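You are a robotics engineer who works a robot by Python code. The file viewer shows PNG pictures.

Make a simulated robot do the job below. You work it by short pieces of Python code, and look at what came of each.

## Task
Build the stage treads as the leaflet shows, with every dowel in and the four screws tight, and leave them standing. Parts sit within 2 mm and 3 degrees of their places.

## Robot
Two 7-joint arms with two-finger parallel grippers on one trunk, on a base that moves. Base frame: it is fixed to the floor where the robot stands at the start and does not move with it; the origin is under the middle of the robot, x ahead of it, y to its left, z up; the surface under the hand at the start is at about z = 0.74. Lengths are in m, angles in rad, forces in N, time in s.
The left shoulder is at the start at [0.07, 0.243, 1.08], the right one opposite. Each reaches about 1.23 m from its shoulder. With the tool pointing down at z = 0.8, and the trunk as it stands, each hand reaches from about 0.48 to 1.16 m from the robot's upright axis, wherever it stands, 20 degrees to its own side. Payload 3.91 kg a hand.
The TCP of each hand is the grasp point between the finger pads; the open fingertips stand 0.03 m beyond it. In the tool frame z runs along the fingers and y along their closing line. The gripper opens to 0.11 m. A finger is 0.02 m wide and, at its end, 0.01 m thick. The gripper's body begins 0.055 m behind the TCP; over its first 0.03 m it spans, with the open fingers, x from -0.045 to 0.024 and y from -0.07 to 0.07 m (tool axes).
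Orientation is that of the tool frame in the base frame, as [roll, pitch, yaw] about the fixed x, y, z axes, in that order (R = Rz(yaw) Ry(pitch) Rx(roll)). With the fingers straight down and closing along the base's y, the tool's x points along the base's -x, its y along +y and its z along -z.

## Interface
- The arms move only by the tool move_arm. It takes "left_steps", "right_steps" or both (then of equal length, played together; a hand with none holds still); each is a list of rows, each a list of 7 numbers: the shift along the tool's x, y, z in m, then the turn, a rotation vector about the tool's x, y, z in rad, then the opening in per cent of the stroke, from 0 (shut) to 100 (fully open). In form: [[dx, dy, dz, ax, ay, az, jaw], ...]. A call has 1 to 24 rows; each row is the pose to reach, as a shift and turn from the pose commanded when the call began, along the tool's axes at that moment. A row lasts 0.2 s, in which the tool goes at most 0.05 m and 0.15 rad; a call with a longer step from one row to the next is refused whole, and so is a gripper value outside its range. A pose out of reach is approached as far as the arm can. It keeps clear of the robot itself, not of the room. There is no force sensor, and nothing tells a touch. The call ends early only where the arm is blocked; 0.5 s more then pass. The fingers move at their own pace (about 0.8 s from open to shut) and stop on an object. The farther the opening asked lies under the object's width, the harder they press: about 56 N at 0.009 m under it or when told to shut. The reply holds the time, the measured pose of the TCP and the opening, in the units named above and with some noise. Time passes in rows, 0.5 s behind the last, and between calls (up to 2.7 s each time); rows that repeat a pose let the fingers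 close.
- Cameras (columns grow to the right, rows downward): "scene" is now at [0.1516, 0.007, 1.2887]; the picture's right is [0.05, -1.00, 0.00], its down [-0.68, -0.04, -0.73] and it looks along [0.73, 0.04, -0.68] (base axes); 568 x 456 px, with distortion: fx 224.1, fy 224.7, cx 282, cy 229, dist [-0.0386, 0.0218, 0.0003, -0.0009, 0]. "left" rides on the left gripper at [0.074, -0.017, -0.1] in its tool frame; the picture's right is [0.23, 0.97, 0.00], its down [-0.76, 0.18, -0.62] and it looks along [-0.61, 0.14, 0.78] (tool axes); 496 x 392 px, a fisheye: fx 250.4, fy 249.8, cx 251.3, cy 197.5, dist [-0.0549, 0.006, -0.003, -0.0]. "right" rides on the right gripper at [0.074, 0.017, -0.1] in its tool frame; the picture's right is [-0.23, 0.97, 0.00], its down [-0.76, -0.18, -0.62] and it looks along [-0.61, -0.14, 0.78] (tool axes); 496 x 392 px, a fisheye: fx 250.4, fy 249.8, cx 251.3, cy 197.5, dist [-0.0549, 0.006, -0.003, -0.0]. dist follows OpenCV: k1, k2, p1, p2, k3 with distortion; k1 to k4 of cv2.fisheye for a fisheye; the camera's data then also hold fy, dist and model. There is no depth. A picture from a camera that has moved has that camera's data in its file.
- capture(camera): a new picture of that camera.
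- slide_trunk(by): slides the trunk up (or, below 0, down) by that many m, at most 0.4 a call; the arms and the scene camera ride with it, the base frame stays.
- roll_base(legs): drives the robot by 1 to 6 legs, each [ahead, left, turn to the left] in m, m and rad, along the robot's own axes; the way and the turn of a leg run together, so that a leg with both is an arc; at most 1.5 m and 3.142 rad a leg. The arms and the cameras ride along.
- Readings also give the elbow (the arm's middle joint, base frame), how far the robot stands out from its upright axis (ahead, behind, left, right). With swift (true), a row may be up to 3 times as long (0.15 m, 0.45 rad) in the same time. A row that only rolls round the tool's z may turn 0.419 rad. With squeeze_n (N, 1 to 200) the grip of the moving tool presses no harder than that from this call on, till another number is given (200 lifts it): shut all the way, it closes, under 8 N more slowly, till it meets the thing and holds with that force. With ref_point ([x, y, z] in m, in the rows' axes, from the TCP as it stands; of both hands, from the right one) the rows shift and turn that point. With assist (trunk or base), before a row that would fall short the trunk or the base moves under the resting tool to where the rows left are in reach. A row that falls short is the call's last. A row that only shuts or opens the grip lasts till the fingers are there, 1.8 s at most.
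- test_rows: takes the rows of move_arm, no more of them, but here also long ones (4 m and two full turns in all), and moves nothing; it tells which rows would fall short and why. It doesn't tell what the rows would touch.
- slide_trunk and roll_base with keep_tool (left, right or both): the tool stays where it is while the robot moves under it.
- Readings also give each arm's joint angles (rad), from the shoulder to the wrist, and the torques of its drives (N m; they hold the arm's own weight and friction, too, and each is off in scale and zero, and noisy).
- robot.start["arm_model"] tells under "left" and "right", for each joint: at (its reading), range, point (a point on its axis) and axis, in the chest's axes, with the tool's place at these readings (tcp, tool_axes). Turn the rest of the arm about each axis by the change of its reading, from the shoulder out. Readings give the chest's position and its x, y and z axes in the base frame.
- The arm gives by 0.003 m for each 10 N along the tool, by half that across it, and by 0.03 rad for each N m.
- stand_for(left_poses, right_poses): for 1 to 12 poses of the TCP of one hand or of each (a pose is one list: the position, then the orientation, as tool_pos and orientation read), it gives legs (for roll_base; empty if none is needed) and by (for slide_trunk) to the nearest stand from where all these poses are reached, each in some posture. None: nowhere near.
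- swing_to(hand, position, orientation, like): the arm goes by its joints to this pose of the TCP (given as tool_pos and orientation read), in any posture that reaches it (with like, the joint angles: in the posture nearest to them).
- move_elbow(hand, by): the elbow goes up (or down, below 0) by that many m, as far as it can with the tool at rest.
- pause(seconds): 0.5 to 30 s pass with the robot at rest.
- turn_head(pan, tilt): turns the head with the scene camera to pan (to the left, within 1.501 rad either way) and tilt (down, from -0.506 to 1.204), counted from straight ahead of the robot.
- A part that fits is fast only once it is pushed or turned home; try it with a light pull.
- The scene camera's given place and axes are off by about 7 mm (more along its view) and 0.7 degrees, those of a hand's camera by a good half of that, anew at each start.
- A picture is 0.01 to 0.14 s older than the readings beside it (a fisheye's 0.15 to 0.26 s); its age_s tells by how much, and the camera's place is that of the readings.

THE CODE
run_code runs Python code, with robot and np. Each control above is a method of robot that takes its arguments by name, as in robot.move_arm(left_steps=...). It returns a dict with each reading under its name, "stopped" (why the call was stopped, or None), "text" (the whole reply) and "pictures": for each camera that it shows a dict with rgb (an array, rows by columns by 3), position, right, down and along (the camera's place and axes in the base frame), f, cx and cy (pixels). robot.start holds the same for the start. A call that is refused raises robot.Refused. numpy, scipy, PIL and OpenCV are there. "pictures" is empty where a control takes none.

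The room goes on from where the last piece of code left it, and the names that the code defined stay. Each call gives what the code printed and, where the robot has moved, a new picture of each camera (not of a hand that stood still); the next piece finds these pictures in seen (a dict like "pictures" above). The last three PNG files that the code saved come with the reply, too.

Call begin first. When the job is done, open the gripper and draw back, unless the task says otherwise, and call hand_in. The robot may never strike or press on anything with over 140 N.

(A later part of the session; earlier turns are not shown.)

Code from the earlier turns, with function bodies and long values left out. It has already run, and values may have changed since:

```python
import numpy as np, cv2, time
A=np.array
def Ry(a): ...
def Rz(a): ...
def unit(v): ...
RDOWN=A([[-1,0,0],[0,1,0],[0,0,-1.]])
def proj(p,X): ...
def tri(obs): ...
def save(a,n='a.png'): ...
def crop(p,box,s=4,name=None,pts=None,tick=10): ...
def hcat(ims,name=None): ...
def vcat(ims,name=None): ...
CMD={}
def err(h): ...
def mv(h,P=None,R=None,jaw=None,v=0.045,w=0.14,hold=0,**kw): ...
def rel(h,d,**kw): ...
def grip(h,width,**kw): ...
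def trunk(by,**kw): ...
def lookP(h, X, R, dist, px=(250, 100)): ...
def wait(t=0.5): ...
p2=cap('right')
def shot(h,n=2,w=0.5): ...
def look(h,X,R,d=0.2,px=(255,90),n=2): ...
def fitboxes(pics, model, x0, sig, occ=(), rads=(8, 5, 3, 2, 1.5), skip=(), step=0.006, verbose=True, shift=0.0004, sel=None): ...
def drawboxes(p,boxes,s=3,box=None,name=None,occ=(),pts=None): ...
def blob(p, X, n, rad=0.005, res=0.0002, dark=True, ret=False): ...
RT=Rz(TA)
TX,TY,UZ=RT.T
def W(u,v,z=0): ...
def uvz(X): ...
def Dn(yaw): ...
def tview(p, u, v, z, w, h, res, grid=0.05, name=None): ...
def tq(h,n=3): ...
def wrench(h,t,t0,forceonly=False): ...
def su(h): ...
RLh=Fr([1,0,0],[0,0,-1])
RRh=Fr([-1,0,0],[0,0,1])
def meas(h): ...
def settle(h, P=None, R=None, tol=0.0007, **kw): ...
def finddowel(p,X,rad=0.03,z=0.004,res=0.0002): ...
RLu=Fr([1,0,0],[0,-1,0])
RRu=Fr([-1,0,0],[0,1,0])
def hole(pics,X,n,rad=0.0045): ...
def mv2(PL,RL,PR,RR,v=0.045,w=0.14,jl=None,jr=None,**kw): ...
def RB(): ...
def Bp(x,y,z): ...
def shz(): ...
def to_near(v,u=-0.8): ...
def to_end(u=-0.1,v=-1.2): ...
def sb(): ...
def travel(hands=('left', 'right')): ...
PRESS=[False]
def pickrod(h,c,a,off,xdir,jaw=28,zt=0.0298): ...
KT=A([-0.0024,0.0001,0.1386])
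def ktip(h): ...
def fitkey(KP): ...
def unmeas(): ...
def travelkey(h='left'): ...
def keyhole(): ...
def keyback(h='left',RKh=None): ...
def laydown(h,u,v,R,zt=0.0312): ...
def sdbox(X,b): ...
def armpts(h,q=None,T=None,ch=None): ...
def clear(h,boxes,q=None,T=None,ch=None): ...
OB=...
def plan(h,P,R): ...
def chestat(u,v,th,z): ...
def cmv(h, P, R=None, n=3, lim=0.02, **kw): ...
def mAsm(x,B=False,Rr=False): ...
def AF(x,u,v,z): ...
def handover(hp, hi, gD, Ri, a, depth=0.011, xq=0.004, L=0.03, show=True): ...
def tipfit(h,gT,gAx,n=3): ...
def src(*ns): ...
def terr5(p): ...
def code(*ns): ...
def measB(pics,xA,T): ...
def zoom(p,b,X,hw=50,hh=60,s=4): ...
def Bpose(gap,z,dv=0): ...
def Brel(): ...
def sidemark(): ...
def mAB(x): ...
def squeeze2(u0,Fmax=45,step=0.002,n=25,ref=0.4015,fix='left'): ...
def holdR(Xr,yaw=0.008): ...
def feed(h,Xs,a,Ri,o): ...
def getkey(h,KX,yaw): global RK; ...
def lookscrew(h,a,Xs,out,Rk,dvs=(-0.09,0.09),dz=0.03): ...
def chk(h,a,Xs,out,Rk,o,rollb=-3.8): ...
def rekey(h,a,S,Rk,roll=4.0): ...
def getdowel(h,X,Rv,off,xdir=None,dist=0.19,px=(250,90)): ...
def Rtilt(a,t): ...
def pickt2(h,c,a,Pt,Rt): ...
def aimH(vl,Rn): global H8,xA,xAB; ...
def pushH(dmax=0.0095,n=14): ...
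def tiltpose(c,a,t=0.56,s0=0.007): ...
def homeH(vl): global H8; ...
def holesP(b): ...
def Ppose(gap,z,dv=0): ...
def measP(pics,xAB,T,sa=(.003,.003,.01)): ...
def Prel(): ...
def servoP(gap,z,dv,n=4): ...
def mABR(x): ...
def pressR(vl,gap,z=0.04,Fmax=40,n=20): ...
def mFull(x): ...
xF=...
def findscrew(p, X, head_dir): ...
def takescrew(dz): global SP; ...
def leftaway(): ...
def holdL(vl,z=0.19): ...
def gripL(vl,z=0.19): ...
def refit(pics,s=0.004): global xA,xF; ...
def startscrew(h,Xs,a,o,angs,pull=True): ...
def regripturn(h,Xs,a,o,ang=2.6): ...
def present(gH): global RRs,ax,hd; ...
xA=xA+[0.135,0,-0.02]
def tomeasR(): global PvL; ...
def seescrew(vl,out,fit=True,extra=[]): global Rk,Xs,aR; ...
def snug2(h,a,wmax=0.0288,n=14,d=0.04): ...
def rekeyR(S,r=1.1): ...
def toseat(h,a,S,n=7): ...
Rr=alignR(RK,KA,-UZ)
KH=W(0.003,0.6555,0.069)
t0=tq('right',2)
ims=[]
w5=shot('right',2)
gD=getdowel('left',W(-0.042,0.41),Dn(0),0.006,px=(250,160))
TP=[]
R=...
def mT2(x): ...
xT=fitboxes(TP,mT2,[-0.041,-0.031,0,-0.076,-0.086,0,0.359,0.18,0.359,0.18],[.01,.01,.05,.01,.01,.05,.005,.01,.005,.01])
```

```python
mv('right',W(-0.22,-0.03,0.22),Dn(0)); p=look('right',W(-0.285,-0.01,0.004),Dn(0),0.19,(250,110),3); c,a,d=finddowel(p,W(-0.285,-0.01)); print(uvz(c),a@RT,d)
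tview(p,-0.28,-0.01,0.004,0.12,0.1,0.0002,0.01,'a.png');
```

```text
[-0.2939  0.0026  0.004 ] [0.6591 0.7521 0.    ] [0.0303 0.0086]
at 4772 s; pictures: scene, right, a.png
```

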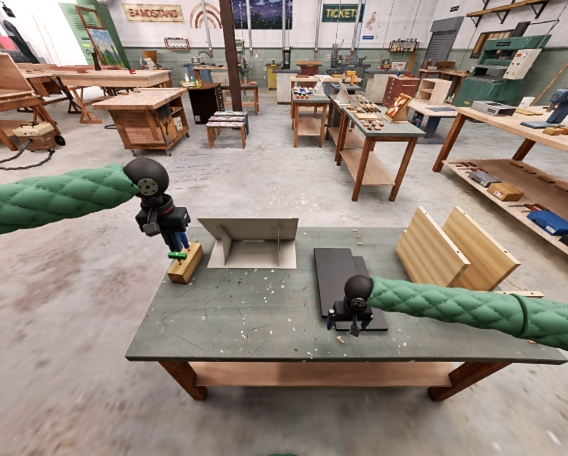

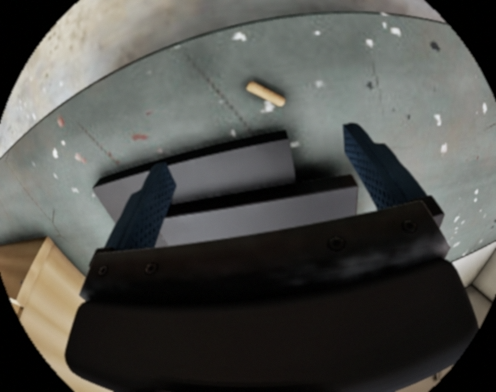

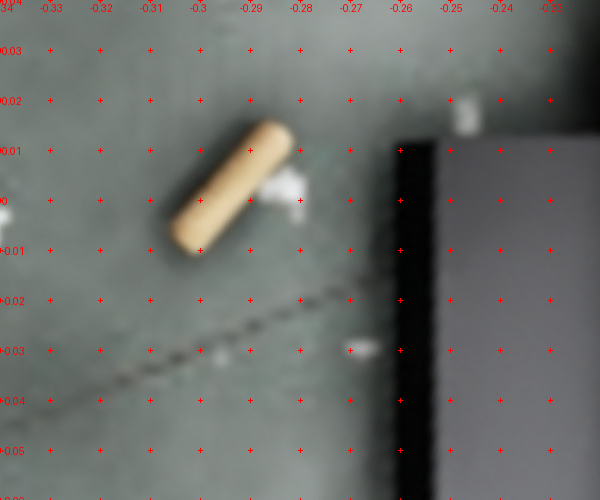

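```python
gDL=gD.copy(); gDR=pickrod('right',c,a,0.011,-TX,jaw=20); mv('right',W(-0.28,-0.05,0.3),Dn(0))
travel(); to_end(-0.01,-1.27); sb(); trunk(1.30-shz(),keep_tool='both')
mv2(W(-0.34,-0.62,0.36),Dn(np.pi/2),W(0.32,-0.62,0.36),Dn(np.pi/2)); mv2(W(-0.36,-0.62,0.26),RLh,W(0.34,-0.62,0.26),RRh); mv2(W(-0.3,-0.63,0.21),RLu,W(0.27,-0.63,0.21),RRu)
pl=shot('left',3); pr=shot('right',3); refit([pl,pr]); su('left'); su('right')
TH_=[AF(xA,s*0.1705,-0.18+y,0.133) for s in (-1,1) for y in (0.0346,0.130)]
vcat([drawboxes(pl,mFull(xF),2,pts=A(TH_)),drawboxes(pr,mFull(xF),2,pts=A(TH_))],'a.png');
```

```text
right uvz [-0.3006 -0.0055  0.0306] err mm [0.5 0.1 0.8] deg [ 0.11 -0.14  0.16] w 0.0061 q [ 0.92  0.96 -1.65  2.15  0.89 -1.29  0.46]
held [-0.0106 -0.0003  0.0266] w 0.0061
base uv [-0.012 -1.268] th 1.577 shz 1.419
n 1182 med|r| 0.32 inl 0.84 shifts mm [-0.5 -0.5 -0.1  0.5  0.5  0.9]
xA [-0.0145 -0.5426  0.0016]
left uvz [-0.3009 -0.6305  0.2101] err mm [-0.9 -0.5  0.1] deg [ 0.33 -0.05  0.01] w 0.0061 q [ 0.26  0.99 -0.54  1.8   2.58 -1.09  1.49]
right uvz [ 0.2706 -0.629   0.2101] err mm [0.6 1.  0.1] deg [ 0.05 -0.09  0.2 ] w 0.0061 q [ 0.25  0.98 -0.52  1.82  2.56 -1.08  1.51]
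at 4819 s; pictures: scene, right, left, a.png
```

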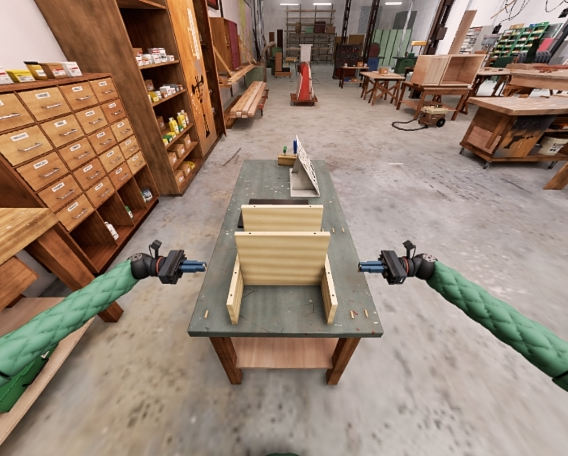

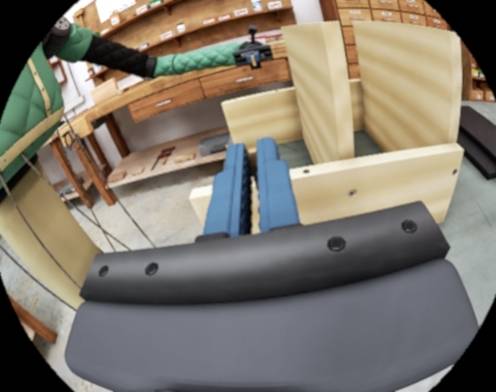

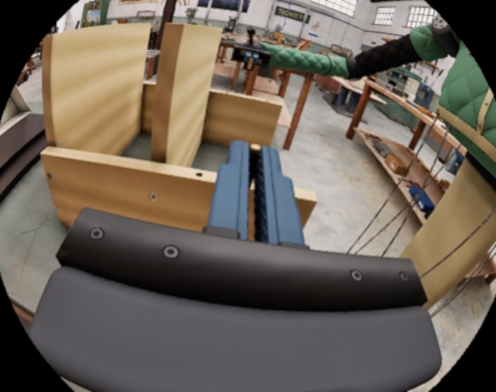

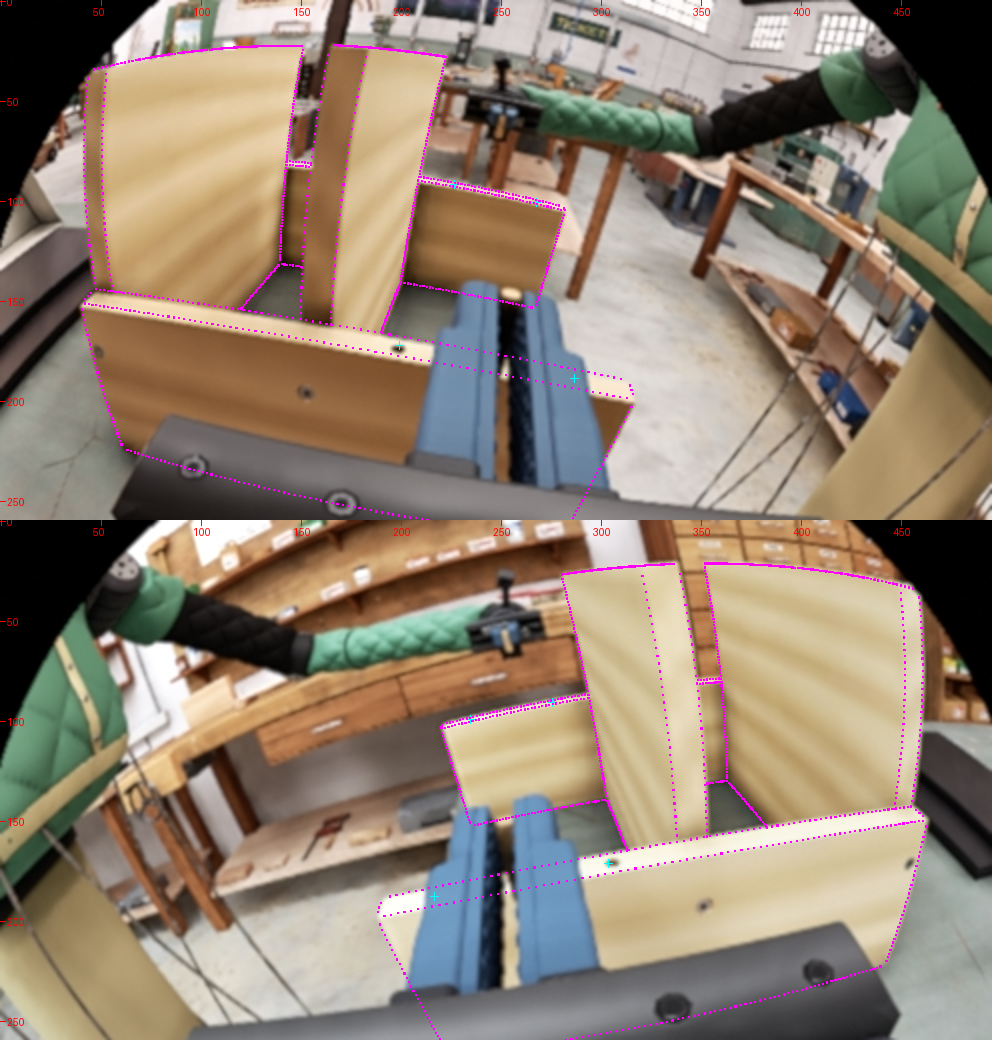

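```python
def vaim(h,X0,g,R,dvs=(-0.035,0.035)):
    # X0: nominal hole; g: dowel centre in the tool; returns the hole as this camera sees it
    tip=A([g[0]-0.015,-0.0004,g[2]]); z=R[:,2]; ps=[]
    for dv in dvs:
        mv(h,X0+UZ*0.02-z*0.012+TY*dv-R@tip,R); ps.append(shot(h,3))
    x=fitboxes(ps,lambda x:[(c+UZ*x[3],r,d) for c,r,d in mFull(np.r_[x[:3],xF[3:]])],np.r_[xA,0],[.003,.003,.01,.001],rads=(4,3,2,1.5),sel=lambda X,ip: np.linalg.norm(X-X0,axis=1)<0.17,shift=0.0003)
    l=(X0-AF(xA,0,0,0))@(Rz(xA[2])@RT); Xm=AF(x[:3],*l)+UZ*x[3]
    Xt,e=hole(ps,Xm,UZ,0.0045); bl=[blob(p,Xm,UZ,0.0045) for p in ps]
    print('model',((Xm-X0)@RT*1000).round(1),'tri',((Xt-X0)@RT*1000).round(1),'blobs',[((b-X0)@RT*1000).round(1) for b in bl])
    im=hcat([crop(p,np.r_[proj(p,Xm)[0]-[22,14],proj(p,Xm)[0]+[22,14]],9,pts=proj(p,[Xm+UZ*0+TX*s for s in (-0.009,0,0.009)])) for p in ps])
    X=0.5*Xm+0.5*np.mean(bl,0); X=X+TY*((np.mean(bl,0)-X)@TY)
    mv(h,X+UZ*0.02-R@tip,R); settle(h,X+UZ*0.004-R@tip,R,v=0.006,tol=0.0005); return X,tip,im
def vtip(h,X,tip):
    P,R=meas(h); return (P+R@tip-X)@RT*1000
def vdown(h,X,tip,depth):
    t0=tq(h,2); PRESS[0]=True; log=[]
    for i in range(22):
        d=vtip(h,X,tip); corr=-RT@A([d[0],d[1],0])/1000*0.7 if d[2]>0.8 else 0
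        rel(h,-UZ*0.0018+corr,v=0.004,hold=1); F=wrench(h,tq(h,1),t0,True)[:3]; d=vtip(h,X,tip); log.append('%s F%.0f'%(d.round(1),F[2]))
        if d[2]>-2.8 and F[2]>9: print(' | '.join(log)); return False
        if d[2]<-depth*1000 or F[2]>26: break
    print(' | '.join(log)); return True
RLv=Rz(xA[2])@RLu; RRv=Rz(xA[2])@RRu
XL2,tipL,im=vaim('left',TH_[1],gDL,RLv); im.save('a.png'); print(vtip('left',XL2,tipL))
```

```text
n 213 med|r| 0.23 inl 0.83 shifts mm [ 0.3 -0.2  0.2 -0.3  0.2 -0.4]
model [-2.7 -1.1 -2. ] tri [-14.8  -1.3   7.1] blobs [array([-1.7,  0.3, -2. ]), array([-4.3, -5.6, -2. ])]
[ 0.4501 -1.7408  4.1451]
at 4826 s; pictures: scene, right, left, a.png
```

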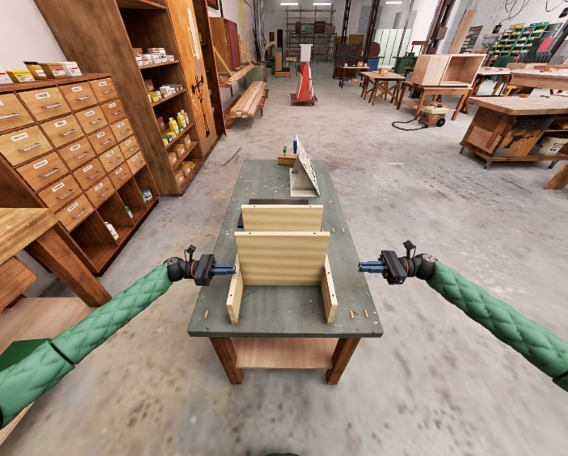

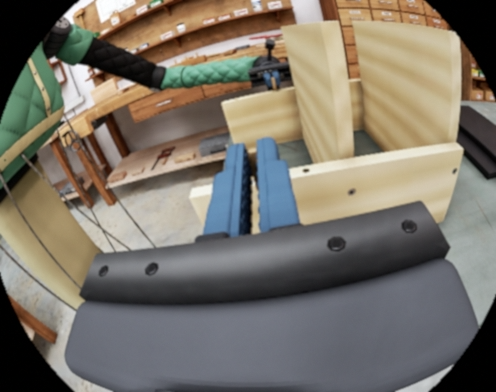

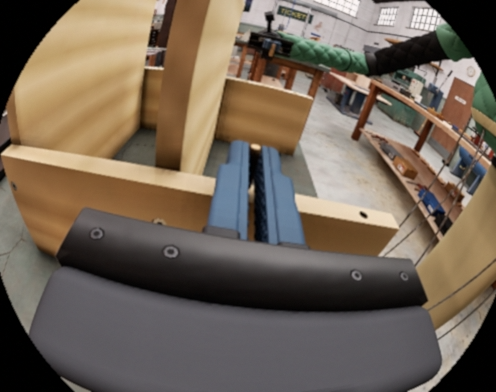

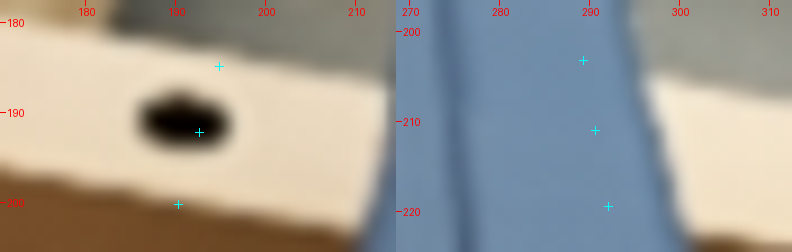

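```python
def vaim(h,X0,g,R,views=((-0.04,0.02,0.012),(0.06,0.02,0.014),(-0.04,0.075,-0.02))):
    tip=A([g[0]-0.015,-0.0004,g[2]]); z=R[:,2]; ps=[]; ey=Rz(xA[2])@TY
    for dv,dz,bk in views:
        mv(h,X0+UZ*dz-z*bk+ey*dv-R@tip,R); ps.append(shot(h,3))
    x=fitboxes(ps,lambda x:[(c+UZ*x[3],r,d) for c,r,d in mFull(np.r_[x[:3],xF[3:]])],np.r_[xA,0],[.003,.003,.01,.001],rads=(4,3,2,1.5),sel=lambda X,ip: np.linalg.norm(X-X0,axis=1)<0.17,shift=0.0003)
    l=(X0-AF(xA,0,0,0))@(Rz(xA[2])@RT); Xm=AF(x[:3],*l)+UZ*x[3]
    Xt,e=hole(ps,Xm,UZ,0.0045); bl=[blob(p,Xm,UZ,0.0045) for p in ps]
    print('model',((Xm-X0)@RT*1000).round(1),'tri',((Xt-X0)@RT*1000).round(1),'blobs',[((b-X0)@RT*1000).round(1) for b in bl])
    im=hcat([crop(p,np.r_[proj(p,Xm)[0]-[20,14],proj(p,Xm)[0]+[20,14]],9,pts=proj(p,[Xm+UZ*0+TX*s for s in (-0.009,0,0.009)])) for p in ps])
    return Xm,Xt,bl,tip,im
rel('left',UZ*0.02)
Xm,Xt,bl,tipL,im=vaim('left',TH_[1],gDL,RLv,views=((0.06,0.02,0.016),(-0.04,0.02,0.012),(-0.045,0.055,0.0))); im.save('a.png')
```

```text
n 275 med|r| 0.21 inl 0.93 shifts mm [-0.2  0.3 -0.3 -0.1  0.  -0.1  0.2 -0.4  0.3]
model [-2.  -1.5 -0.6] tri [-15.2   0.7   0.4] blobs [array([-2.7,  0.3, -0.6]), array([-1.9,  0.1, -0.6]), array([-14.6,  -2. ,  -0.6])]
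at 4831 s; pictures: scene, left, a.png
```

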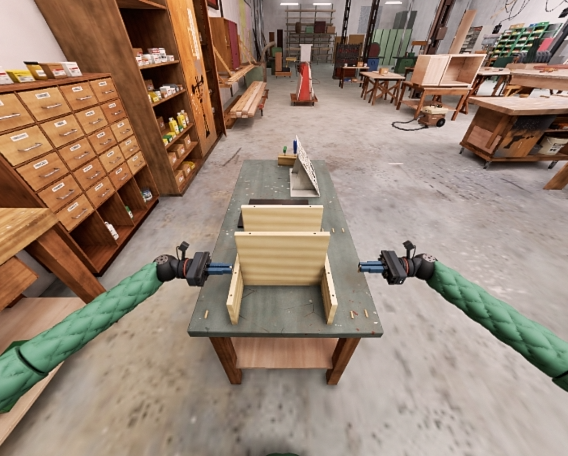

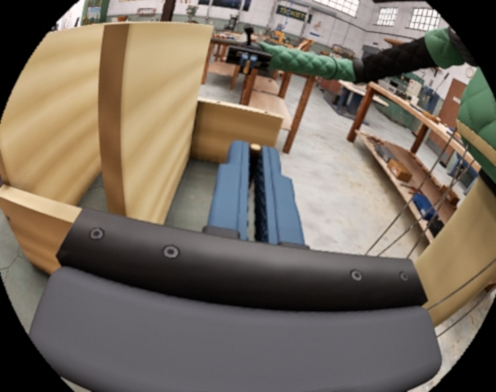

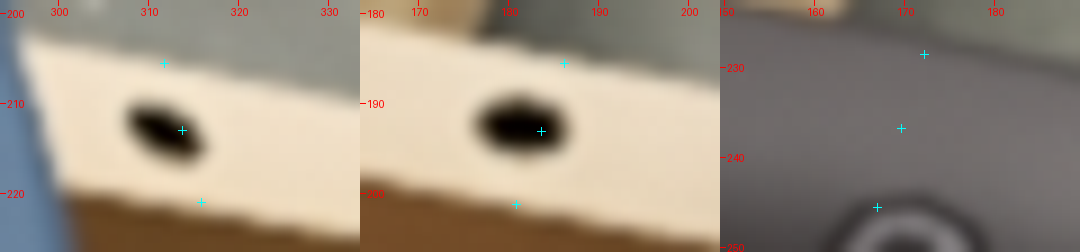

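```python
def vaim(h,X0,g,R,views=((0.06,0.02,0.016),(-0.04,0.02,0.012))):
    tip=A([g[0]-0.015,-0.0004,g[2]]); z=R[:,2]; ps=[]; ey=Rz(xA[2])@TY
    for dv,dz,bk in views:
        mv(h,X0+UZ*dz-z*bk+ey*dv-R@tip,R); ps.append(shot(h,3))
    x=fitboxes(ps,lambda x:[(c+UZ*x[3],r,d) for c,r,d in mFull(np.r_[x[:3],xF[3:]])],np.r_[xA,0],[.003,.003,.01,.0007],rads=(4,3,2,1.5),sel=lambda X,ip: np.linalg.norm(X-X0,axis=1)<0.17,shift=0.0003)
    l=(X0-AF(xA,0,0,0))@(Rz(xA[2])@RT); Xm=AF(x[:3],*l)+UZ*x[3]
    Xt,e=hole(ps,Xm,UZ,0.0045); bl=[blob(p,Xm,UZ,0.0045) for p in ps]
    print('model',((Xm-X0)@RT*1000).round(1),'tri',((Xt-X0)@RT*1000).round(1),'blobs',[((b-X0)@RT*1000).round(1) for b in bl])
    im=hcat([crop(p,np.r_[proj(p,Xm)[0]-[20,14],proj(p,Xm)[0]+[20,14]],9,pts=proj(p,[Xm+TX*s for s in (-0.009,0,0.009)])) for p in ps])
    assert np.linalg.norm(bl[0]-bl[1])<0.0022 and np.linalg.norm(np.mean(bl,0)-Xm)<0.003
    return np.mean(bl,0),tip,im
def vhover(h,X,tip,R):
    mv(h,X+UZ*0.02-R@tip,R); settle(h,X+UZ*0.005-R@tip,R,v=0.006,tol=0.0005); print('hover',vtip(h,X,tip).round(1))
XL2=np.mean(bl[:2],0); vhover('left',XL2,tipL,RLv); ok=vdown('left',XL2,tipL,0.0085); print(ok)
```

```text
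hover [-0.   0.   4.9]
[-0.2  0.2  3.5] F-1 | [-0.6 -1.   1.4] F-1 | [-0.2 -1.3 -0.9] F-2 | [-0.8 -1.1 -2.6] F0 | [-0.1  0.4 -3.1] F1 | [ 0.3  0.8 -4.5] F1 | [-0.1  0.4 -5.2] F5 | [-0.2  0.3 -6.6] F7 | [ 1.2  0.4 -6.9] F10 | [ 1.1  0.9 -7.4] F14 | [ 2.   0.4 -7.1] F17 | [ 1.3  0.1 -9.5] F22
True
at 4849 s; pictures: scene, right, left
```

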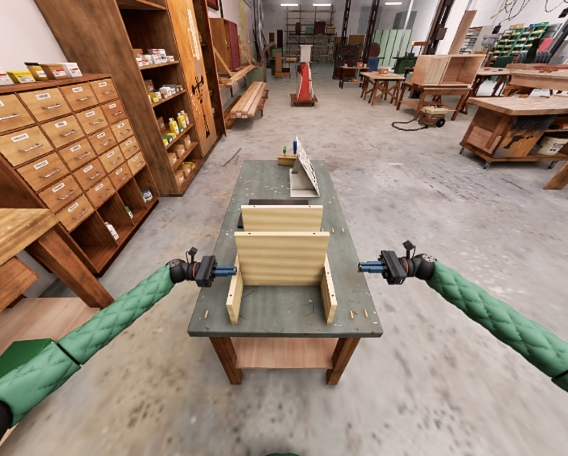

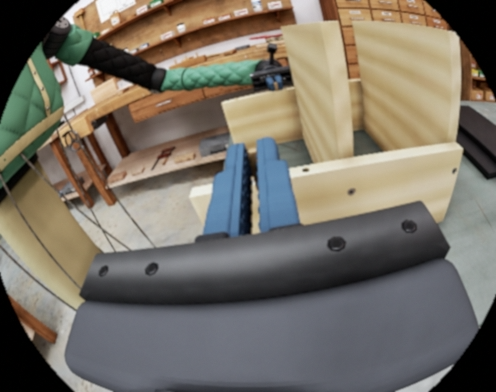

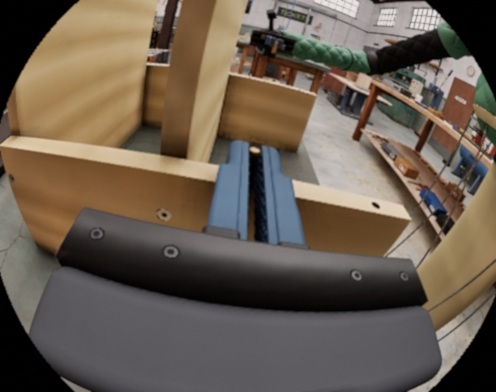

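```python
def unload(h):
    wait(); e=meas(h)[0]-CMD[h][0]; rel(h,UZ*(e@UZ),v=0.005,hold=1); PRESS[0]=False
def vpress(h,X,R,Fmax=42):
    z=R[:,2]; ey=Rz(xA[2])@TY; unload(h); grip(h,0.026); rel(h,-z*0.025,v=0.008); rel(h,UZ*0.005); p=shot(h,2)
    u=A([-0.01,-0.0004,0.019]); mv(h,X+UZ*0.04-z*0.015-R@u,R,jaw=0); settle(h,X+UZ*0.027-R@u,R,v=0.01); t0=tq(h,2); PRESS[0]=True; log=[]
    for i in range(22):
        rel(h,-UZ*(0.003 if i<9 else 0.002),v=0.004,hold=1); F=wrench(h,tq(h,1),t0,True)[:3]; d=vtip(h,X,u); log.append('%.1f F%.0f'%(d[2],F[2]))
        if F[2]>Fmax or (err(h)[0]@UZ)>22: break
    print(' | '.join(log),d.round(1)); unload(h); rel(h,UZ*0.012,v=0.006); mv(h,X+UZ*0.02-z*0.05-ey*0.04-R@u,R); q=shot(h,3)
    return hcat([crop(k,np.r_[proj(k,X+UZ*0.01)[0]-25,proj(k,X+UZ*0.01)[0]+25],6,pts=proj(k,[X+UZ*s for s in (0,0.01,0.02)])) for k in (p,q)])
vpress('left',XL2,RLv).save('a.png')
```

```text
23.2 F2 | 20.8 F1 | 18.6 F8 | 18.9 F16 | 19.2 F24 | 16.6 F29 | 15.1 F32 | 13.6 F38 | 11.4 F42 | 10.8 F45 [-0.7  0.4 10.8]
at 4873 s; pictures: scene, right, left, a.png
```

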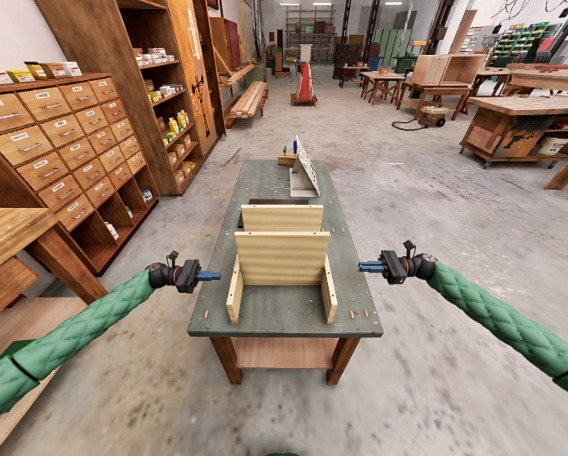

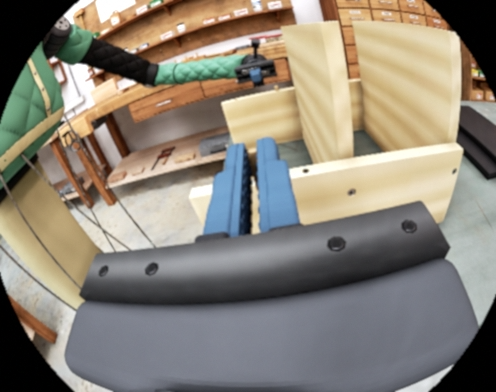

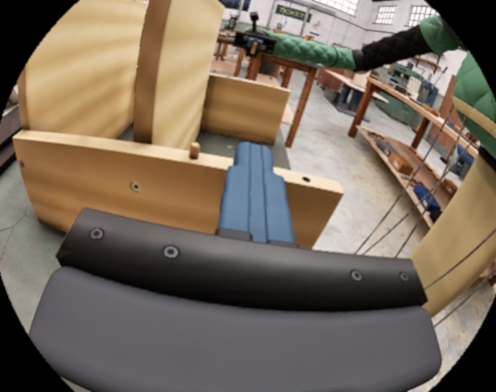

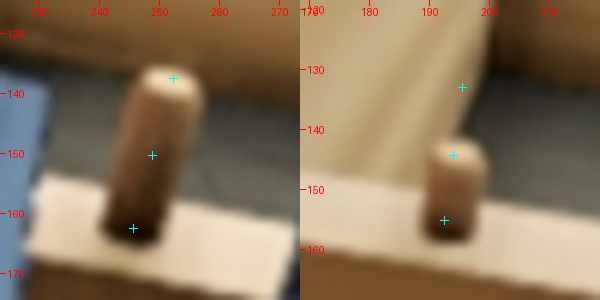

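```python
su('right'); su('left')
print([uvz(x) for x in TH_])
XR2,tipR,im=vaim('right',TH_[3],gDR,RRv); save(im)
vhover('right',XR2,tipR,RRv)
```

```text
right uvz [ 0.271  -0.6282  0.2103] err mm [1.  1.8 0.3] deg [ 0.06 -0.08  0.2 ] w 0.0061 q [ 0.25  0.98 -0.52  1.82  2.56 -1.08  1.51]
left uvz [-0.2582 -0.6335  0.1637] err mm [-2.  -0.3  1.3] deg [ 0.29  0.16 -0.14] w 0.0001 q [ 0.26  0.91 -0.58  1.78  2.51 -1.06  1.47]
[array([-0.1848, -0.6883,  0.133 ]), array([-0.185 , -0.5929,  0.133 ]), array([ 0.1562, -0.6877,  0.133 ]), array([ 0.156 , -0.5923,  0.133 ])]
n 202 med|r| 0.17 inl 0.98 shifts mm [ 0.1 -0.  -0.1 -0.1  0.   0.2]
model [ 0.6 -0.8  0.3] tri [ 0.3  1.1 -0.2] blobs [array([1.3, 1.5, 0.3]), array([0.5, 1. , 0.3])]
hover [-0.7  0.6  3.2]
at 4879 s; pictures: scene, right, left, a.png
```

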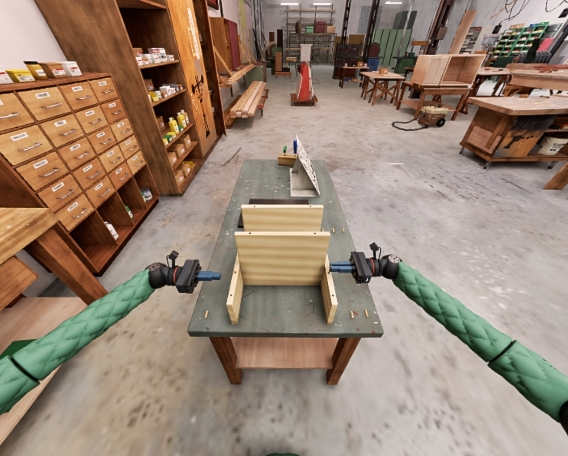

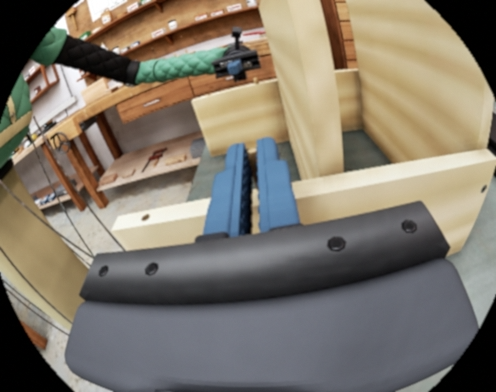

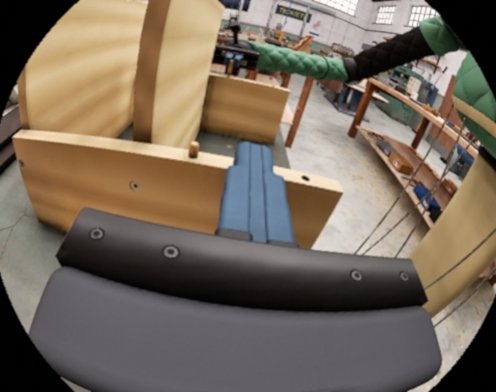

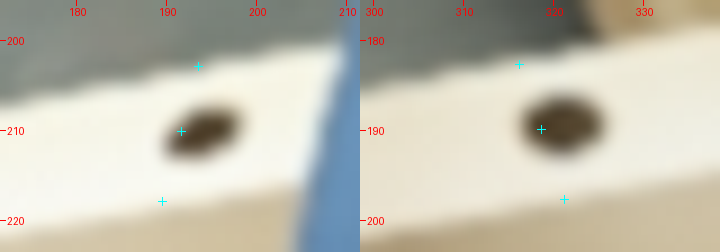

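```python
ok=vdown('right',XR2,tipR,0.010); print(ok); su('right')
```

```text
[ 0.1 -1.6  1.7] F0 | [ 0.5  0.2 -0.4] F1 | [-0.6  0.1 -1.6] F0 | [-0.8  0.4 -2.2] F7 | [-0.7  0.7 -2.3] F10
False
right uvz [ 0.183  -0.5903  0.1563] err mm [-0.8 -0.3  1.4] deg [ 0.05  0.44 -0.29] w 0.0061 q [ 0.33  0.8  -0.62  1.72  2.44 -1.03  1.52]
at 4886 s; pictures: scene, right, left
```

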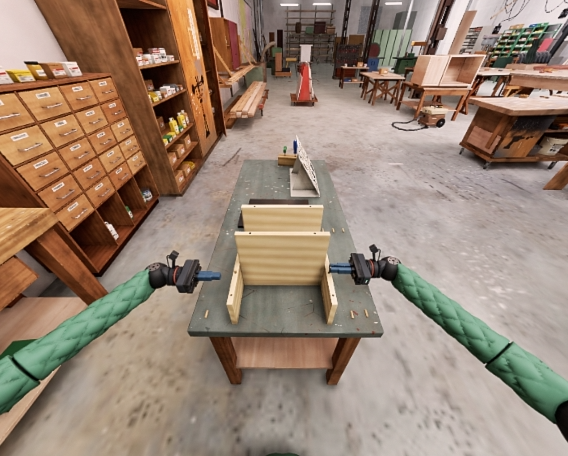

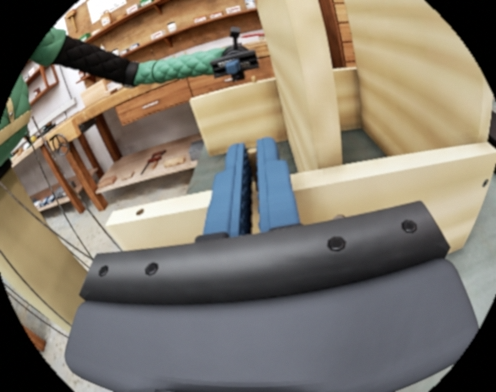

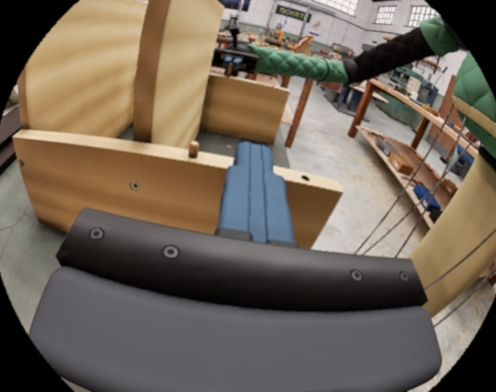

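```python
h='right'; t0=tq(h,2); log=[]
for i in range(4):
    rel(h,-UZ*0.0015,v=0.004,hold=1); F=wrench(h,tq(h,1),t0,True)[:3]; d=vtip(h,XR2,tipR); log.append('%s F%s'%(d.round(1),F.round(0)))
    if F[2]>12: break
print('\n'.join(log)); su(h)
```

```text
[-0.6  0.3 -2. ] F[ 3. -2.  6.]
[-0.7  0.5 -1.8] F[ 3. -2.  9.]
[-0.4  0.9 -1.8] F[ 3. -2. 15.]
right uvz [ 0.1832 -0.59    0.156 ] err mm [-0.6  0.   5.6] deg [0.11 1.24 0.11] w 0.0061 q [ 0.33  0.79 -0.61  1.71  2.44 -1.04  1.52]
at 4890 s; pictures: scene
```

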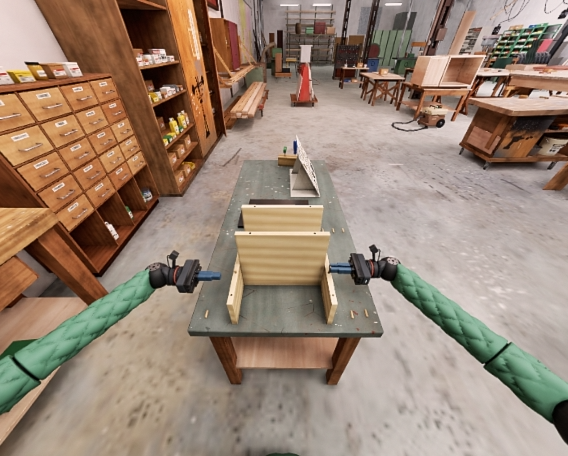

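```python
unload(h); rel(h,UZ*0.006,v=0.006)
Xn=XR2+RT@A([0,-0.0016,0])
settle(h,Xn+UZ*0.004-RRv@tipR,RRv,v=0.006,tol=0.0005); print(vtip(h,Xn,tipR).round(1))
ok=vdown(h,Xn,tipR,0.010); print(ok); su(h)
```

```text
[-0.4 -0.2  4.1]
[-1.1  0.   3. ] F-0 | [0.2 0.2 0.4] F0 | [-0.8  0.3 -0.9] F0 | [-0.   0.3 -2.7] F5 | [-0.4  0.7 -1.7] F9 | [ 0.2 -0.2 -2.6] F18
False
right uvz [ 0.1838 -0.5927  0.1566] err mm [-0.6 -0.5  4.5] deg [0.05 0.67 0.28] w 0.0061 q [ 0.34  0.8  -0.63  1.71  2.45 -1.04  1.52]
at 4902 s; pictures: scene, left
```

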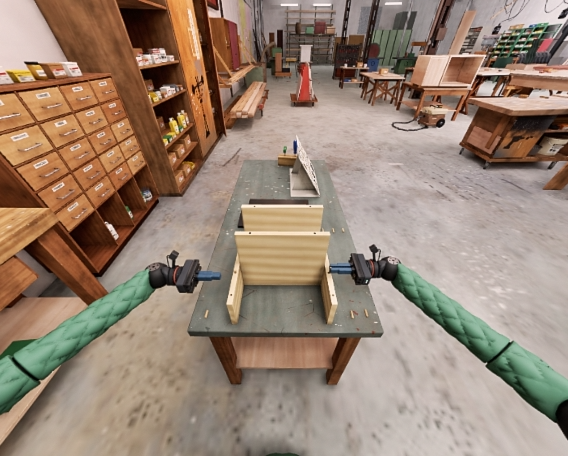

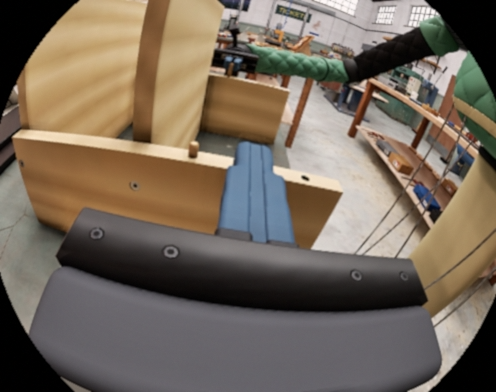

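```python
unload(h); rel(h,UZ*0.006,v=0.006); PRESS[0]=False; su(h)
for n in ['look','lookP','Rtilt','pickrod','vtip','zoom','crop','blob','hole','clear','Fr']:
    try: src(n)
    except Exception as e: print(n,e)
print((RT.T@RRv).round(3),(RT.T@RLv).round(3))
```

```text
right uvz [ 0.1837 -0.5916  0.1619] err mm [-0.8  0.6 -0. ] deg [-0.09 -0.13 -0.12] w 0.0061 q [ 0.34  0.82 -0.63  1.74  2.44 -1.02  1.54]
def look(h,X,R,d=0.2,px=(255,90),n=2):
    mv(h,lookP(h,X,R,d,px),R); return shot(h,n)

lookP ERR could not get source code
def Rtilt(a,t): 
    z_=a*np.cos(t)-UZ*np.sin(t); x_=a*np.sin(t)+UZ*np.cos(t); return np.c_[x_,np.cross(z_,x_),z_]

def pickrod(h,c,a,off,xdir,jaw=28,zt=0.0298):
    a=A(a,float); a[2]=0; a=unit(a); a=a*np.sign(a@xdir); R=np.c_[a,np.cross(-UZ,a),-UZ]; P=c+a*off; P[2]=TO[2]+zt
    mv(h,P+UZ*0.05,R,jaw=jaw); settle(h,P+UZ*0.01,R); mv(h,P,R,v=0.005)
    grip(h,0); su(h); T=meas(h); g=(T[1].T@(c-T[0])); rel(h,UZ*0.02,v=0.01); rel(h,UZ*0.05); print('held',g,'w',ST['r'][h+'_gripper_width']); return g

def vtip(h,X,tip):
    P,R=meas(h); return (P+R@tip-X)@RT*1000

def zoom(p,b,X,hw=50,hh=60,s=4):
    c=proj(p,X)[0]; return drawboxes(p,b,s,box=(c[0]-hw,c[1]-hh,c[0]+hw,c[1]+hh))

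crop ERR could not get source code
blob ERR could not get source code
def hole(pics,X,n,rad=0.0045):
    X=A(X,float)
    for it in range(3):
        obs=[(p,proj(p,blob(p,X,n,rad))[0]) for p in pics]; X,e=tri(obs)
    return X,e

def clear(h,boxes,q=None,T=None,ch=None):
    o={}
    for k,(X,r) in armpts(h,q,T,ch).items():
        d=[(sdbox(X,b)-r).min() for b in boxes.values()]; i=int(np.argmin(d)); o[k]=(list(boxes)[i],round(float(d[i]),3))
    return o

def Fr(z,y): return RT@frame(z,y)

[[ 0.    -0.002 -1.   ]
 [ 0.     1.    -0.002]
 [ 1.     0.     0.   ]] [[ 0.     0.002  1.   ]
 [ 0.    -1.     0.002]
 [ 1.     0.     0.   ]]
at 4903 s; pictures: scene, right, left
```

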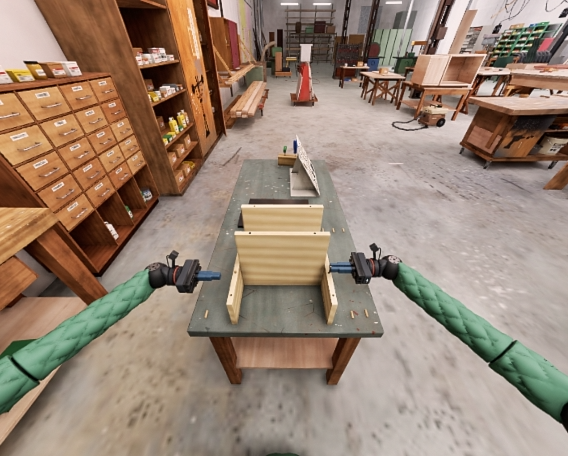

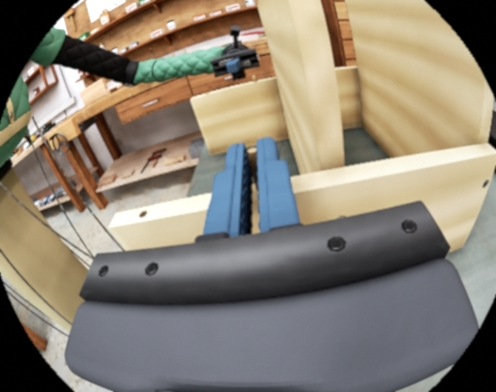

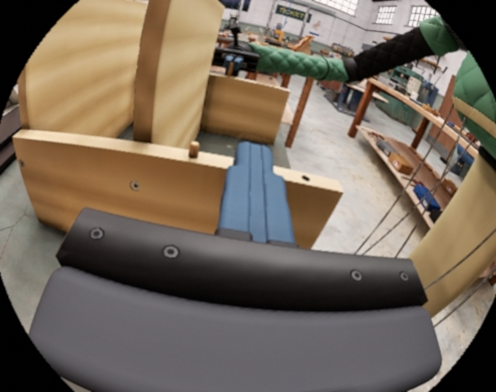

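```python
cmv('left',W(-0.26,-0.70,0.21),RLv,n=2)
a=unit(TX*np.cos(0.9)+TY*np.sin(0.9)); Rk=Rtilt(a,0.0)
cmv('left',W(-0.05,-0.72,0.21),Rk,n=3)
cmv('left',W(0.125,-0.685,0.19),Rk,n=3)
p=shot('left',3); Pm,Rm=meas('right'); tipw=Pm+Rm@tipR
save(crop(p,np.r_[proj(p,XR2)[0]-35,proj(p,XR2)[0]+35],10,pts=proj(p,[XR2,tipw,tipw+UZ*0.015])))
print(uvz(p['position']))
```

```text
left clear {} q [ 0.13  1.03 -0.5   1.98  2.56 -0.98  1.48]
left clear {'body': ('L', 0.04)} q [ 0.33  0.84 -1.09  2.32  2.35  0.56  1.41]
left clear {'body': ('R', 0.043)} q [ 0.45  0.48 -1.22  2.12  2.43  0.69  1.23]
[ 0.0485 -0.7522  0.2629]
at 4913 s; pictures: scene, right, left, a.png
```

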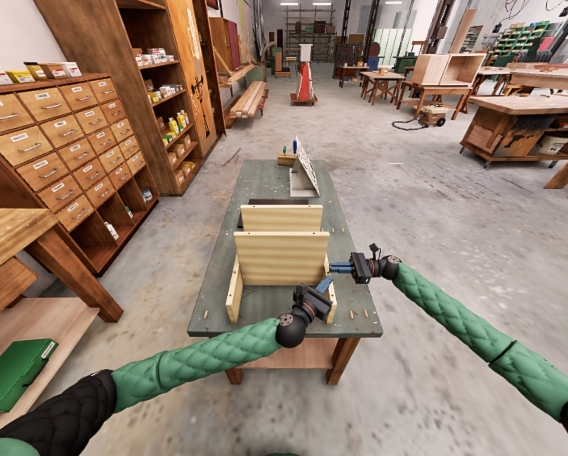

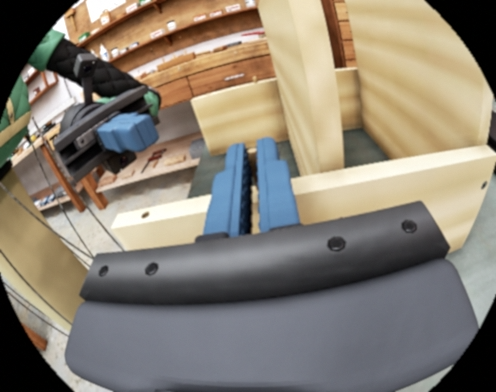

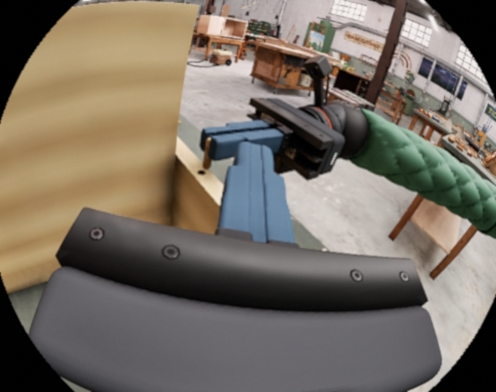

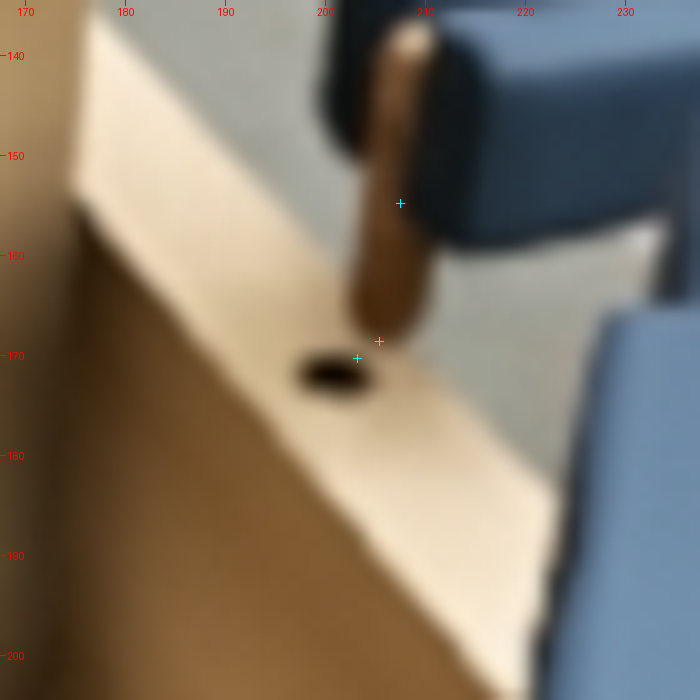

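```python
p1=p; print('model tip-XR2',((tipw-XR2)@RT*1000).round(1))
a=unit(TX*np.cos(0.0)+TY*np.sin(0.0)); Rk2=Rtilt(a,0.0)
cmv('left',W(0.08,-0.68,0.19),Rtilt(unit(TX*np.cos(0.4)+TY*np.sin(0.4)),0),n=2)
cmv('left',W(0.09,-0.655,0.19),Rk2,n=2)
p2=shot('left',3); Pm,Rm=meas('right'); tipw=Pm+Rm@tipR;print('model tip-XR2',((tipw-XR2)@RT*1000).round(1))
save(crop(p2,np.r_[proj(p2,XR2)[0]-35,proj(p2,XR2)[0]+35],10,pts=proj(p2,[XR2,tipw,tipw+UZ*0.015])))
print(uvz(p2['position']))
```

```text
model tip-XR2 [ 1.3 -1.2  2.3]
left clear {'fore': ('L', 0.038), 'wrist': ('L', 0.053)} q [ 0.63  0.68 -1.29  2.08  2.52  0.11  1.4 ]
Traceback (most recent call last):
  File "code264", line 4, in <module>
    cmv('left',W(0.09,-0.655,0.19),Rk2,n=2)
    ~~~^^^^^^^^^^^^^^^^^^^^^^^^^^^^^^^^^^^^
  File "code123", line 9, in cmv
    if m[1][1]<lim: raise RuntimeError('close %s'%(m,))
                    ^^^^^^^^^^^^^^^^^^^^^^^^^^^^^^^^^^^
RuntimeError: close ('fore', ('L', 0.018))
at 4915 s; pictures: scene, right, left
```

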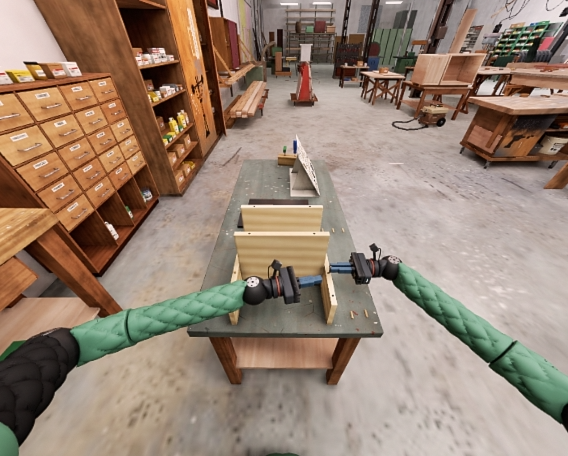

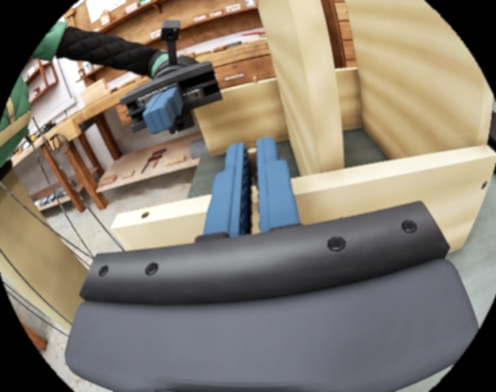

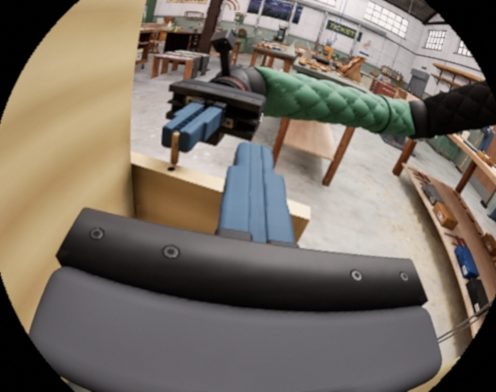

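```python
p2=shot('left',3); Pm,Rm=meas('right'); tipw=Pm+Rm@tipR;print('model tip-XR2',((tipw-XR2)@RT*1000).round(1))
save(crop(p2,np.r_[proj(p2,XR2)[0]-35,proj(p2,XR2)[0]+35],10,pts=proj(p2,[XR2,tipw,tipw+UZ*0.015])))
print(uvz(p2['position']), proj(p2,[XR2,tipw,tipw+UZ*0.03]),proj(p1,[XR2,tipw,tipw+UZ*0.03]))
rel('left',UZ*0.03)
```

```text
model tip-XR2 [ 1.6 -0.7  2.7]
[-0.0189 -0.6717  0.2613] [[172.1105 166.6601]
 [173.7563 163.5963]
 [176.3695 134.3734]] [[203.2981 170.3165]
 [205.542  168.0128]
 [210.1875 139.4172]]
at 4916 s; pictures: scene, right, left, a.png
```

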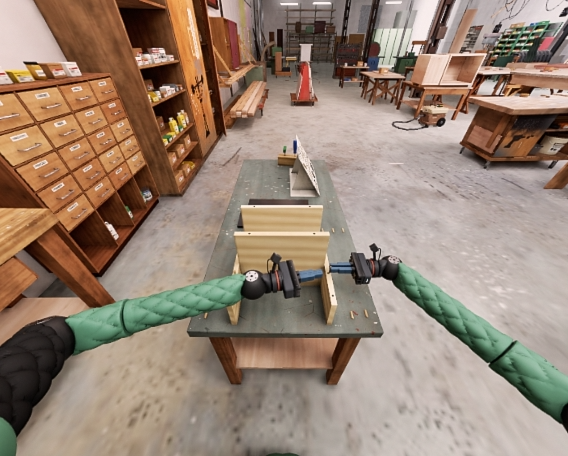

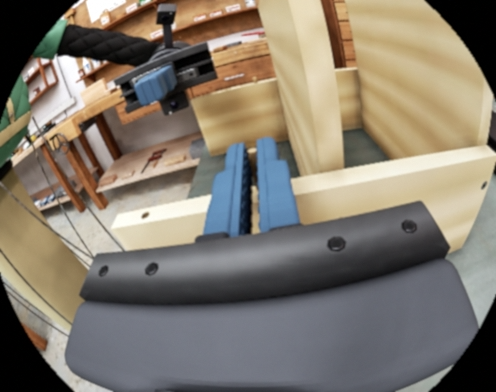

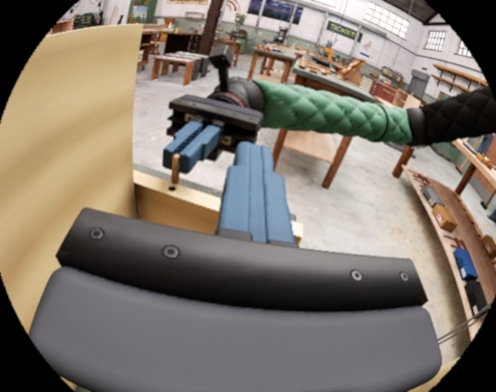

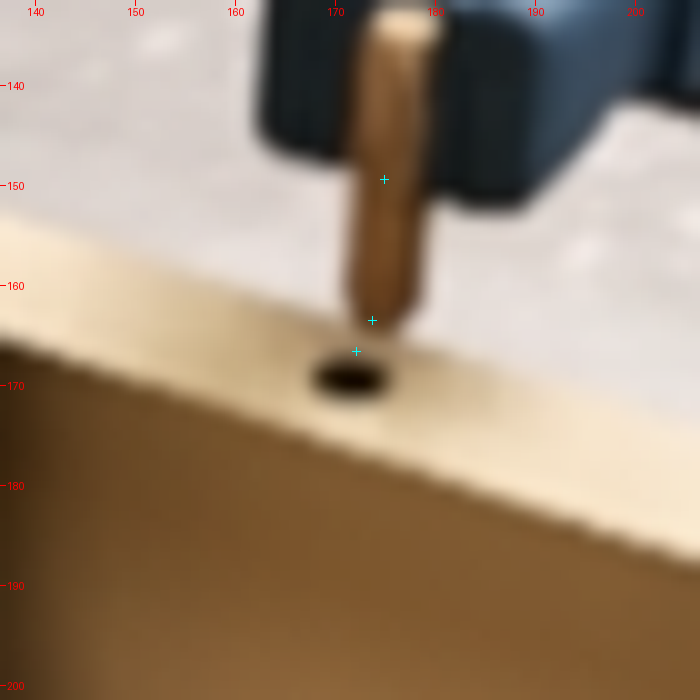

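```python
Hh,e=tri([(p1,(201,172)),(p2,(171.6,169.3))]); Tp,e2=tri([(p1,(206.2,166)),(p2,(174.8,162))]); Tt,e3=tri([(p1,(209,138.3)),(p2,(177.2,133.8))])
print(((Hh-XR2)@RT*1000).round(1),e,((Tp-XR2)@RT*1000).round(1),e2,((Tt-XR2)@RT*1000).round(1),e3)
Xn=XR2+RT@A([-0.003,-0.0005,-0.002])
settle('right',Xn+UZ*0.004-RRv@tipR,RRv,v=0.006,tol=0.0005); print(vtip('right',Xn,tipR).round(1))
p3=shot('left',3); Pm,Rm=meas('right'); tipw=Pm+Rm@tipR
save(crop(p3,np.r_[proj(p3,XR2)[0]-35,proj(p3,XR2)[0]+35],10,pts=proj(p3,[Xn,tipw,tipw+UZ*0.015])))
```

```text
[-3.  -1.  -0.7] [array([-0.04,  0.13]), array([-0.01, -0.14])] [ 1.2 -1.8  5.3] [array([-0.09,  0.31]), array([-0.03, -0.33])] [-1.1 -2.7 35. ] [array([-0.04,  0.13]), array([-0.  , -0.14])]
[-0.8 -0.   3.3]
at 4920 s; pictures: scene, right, left, a.png
```

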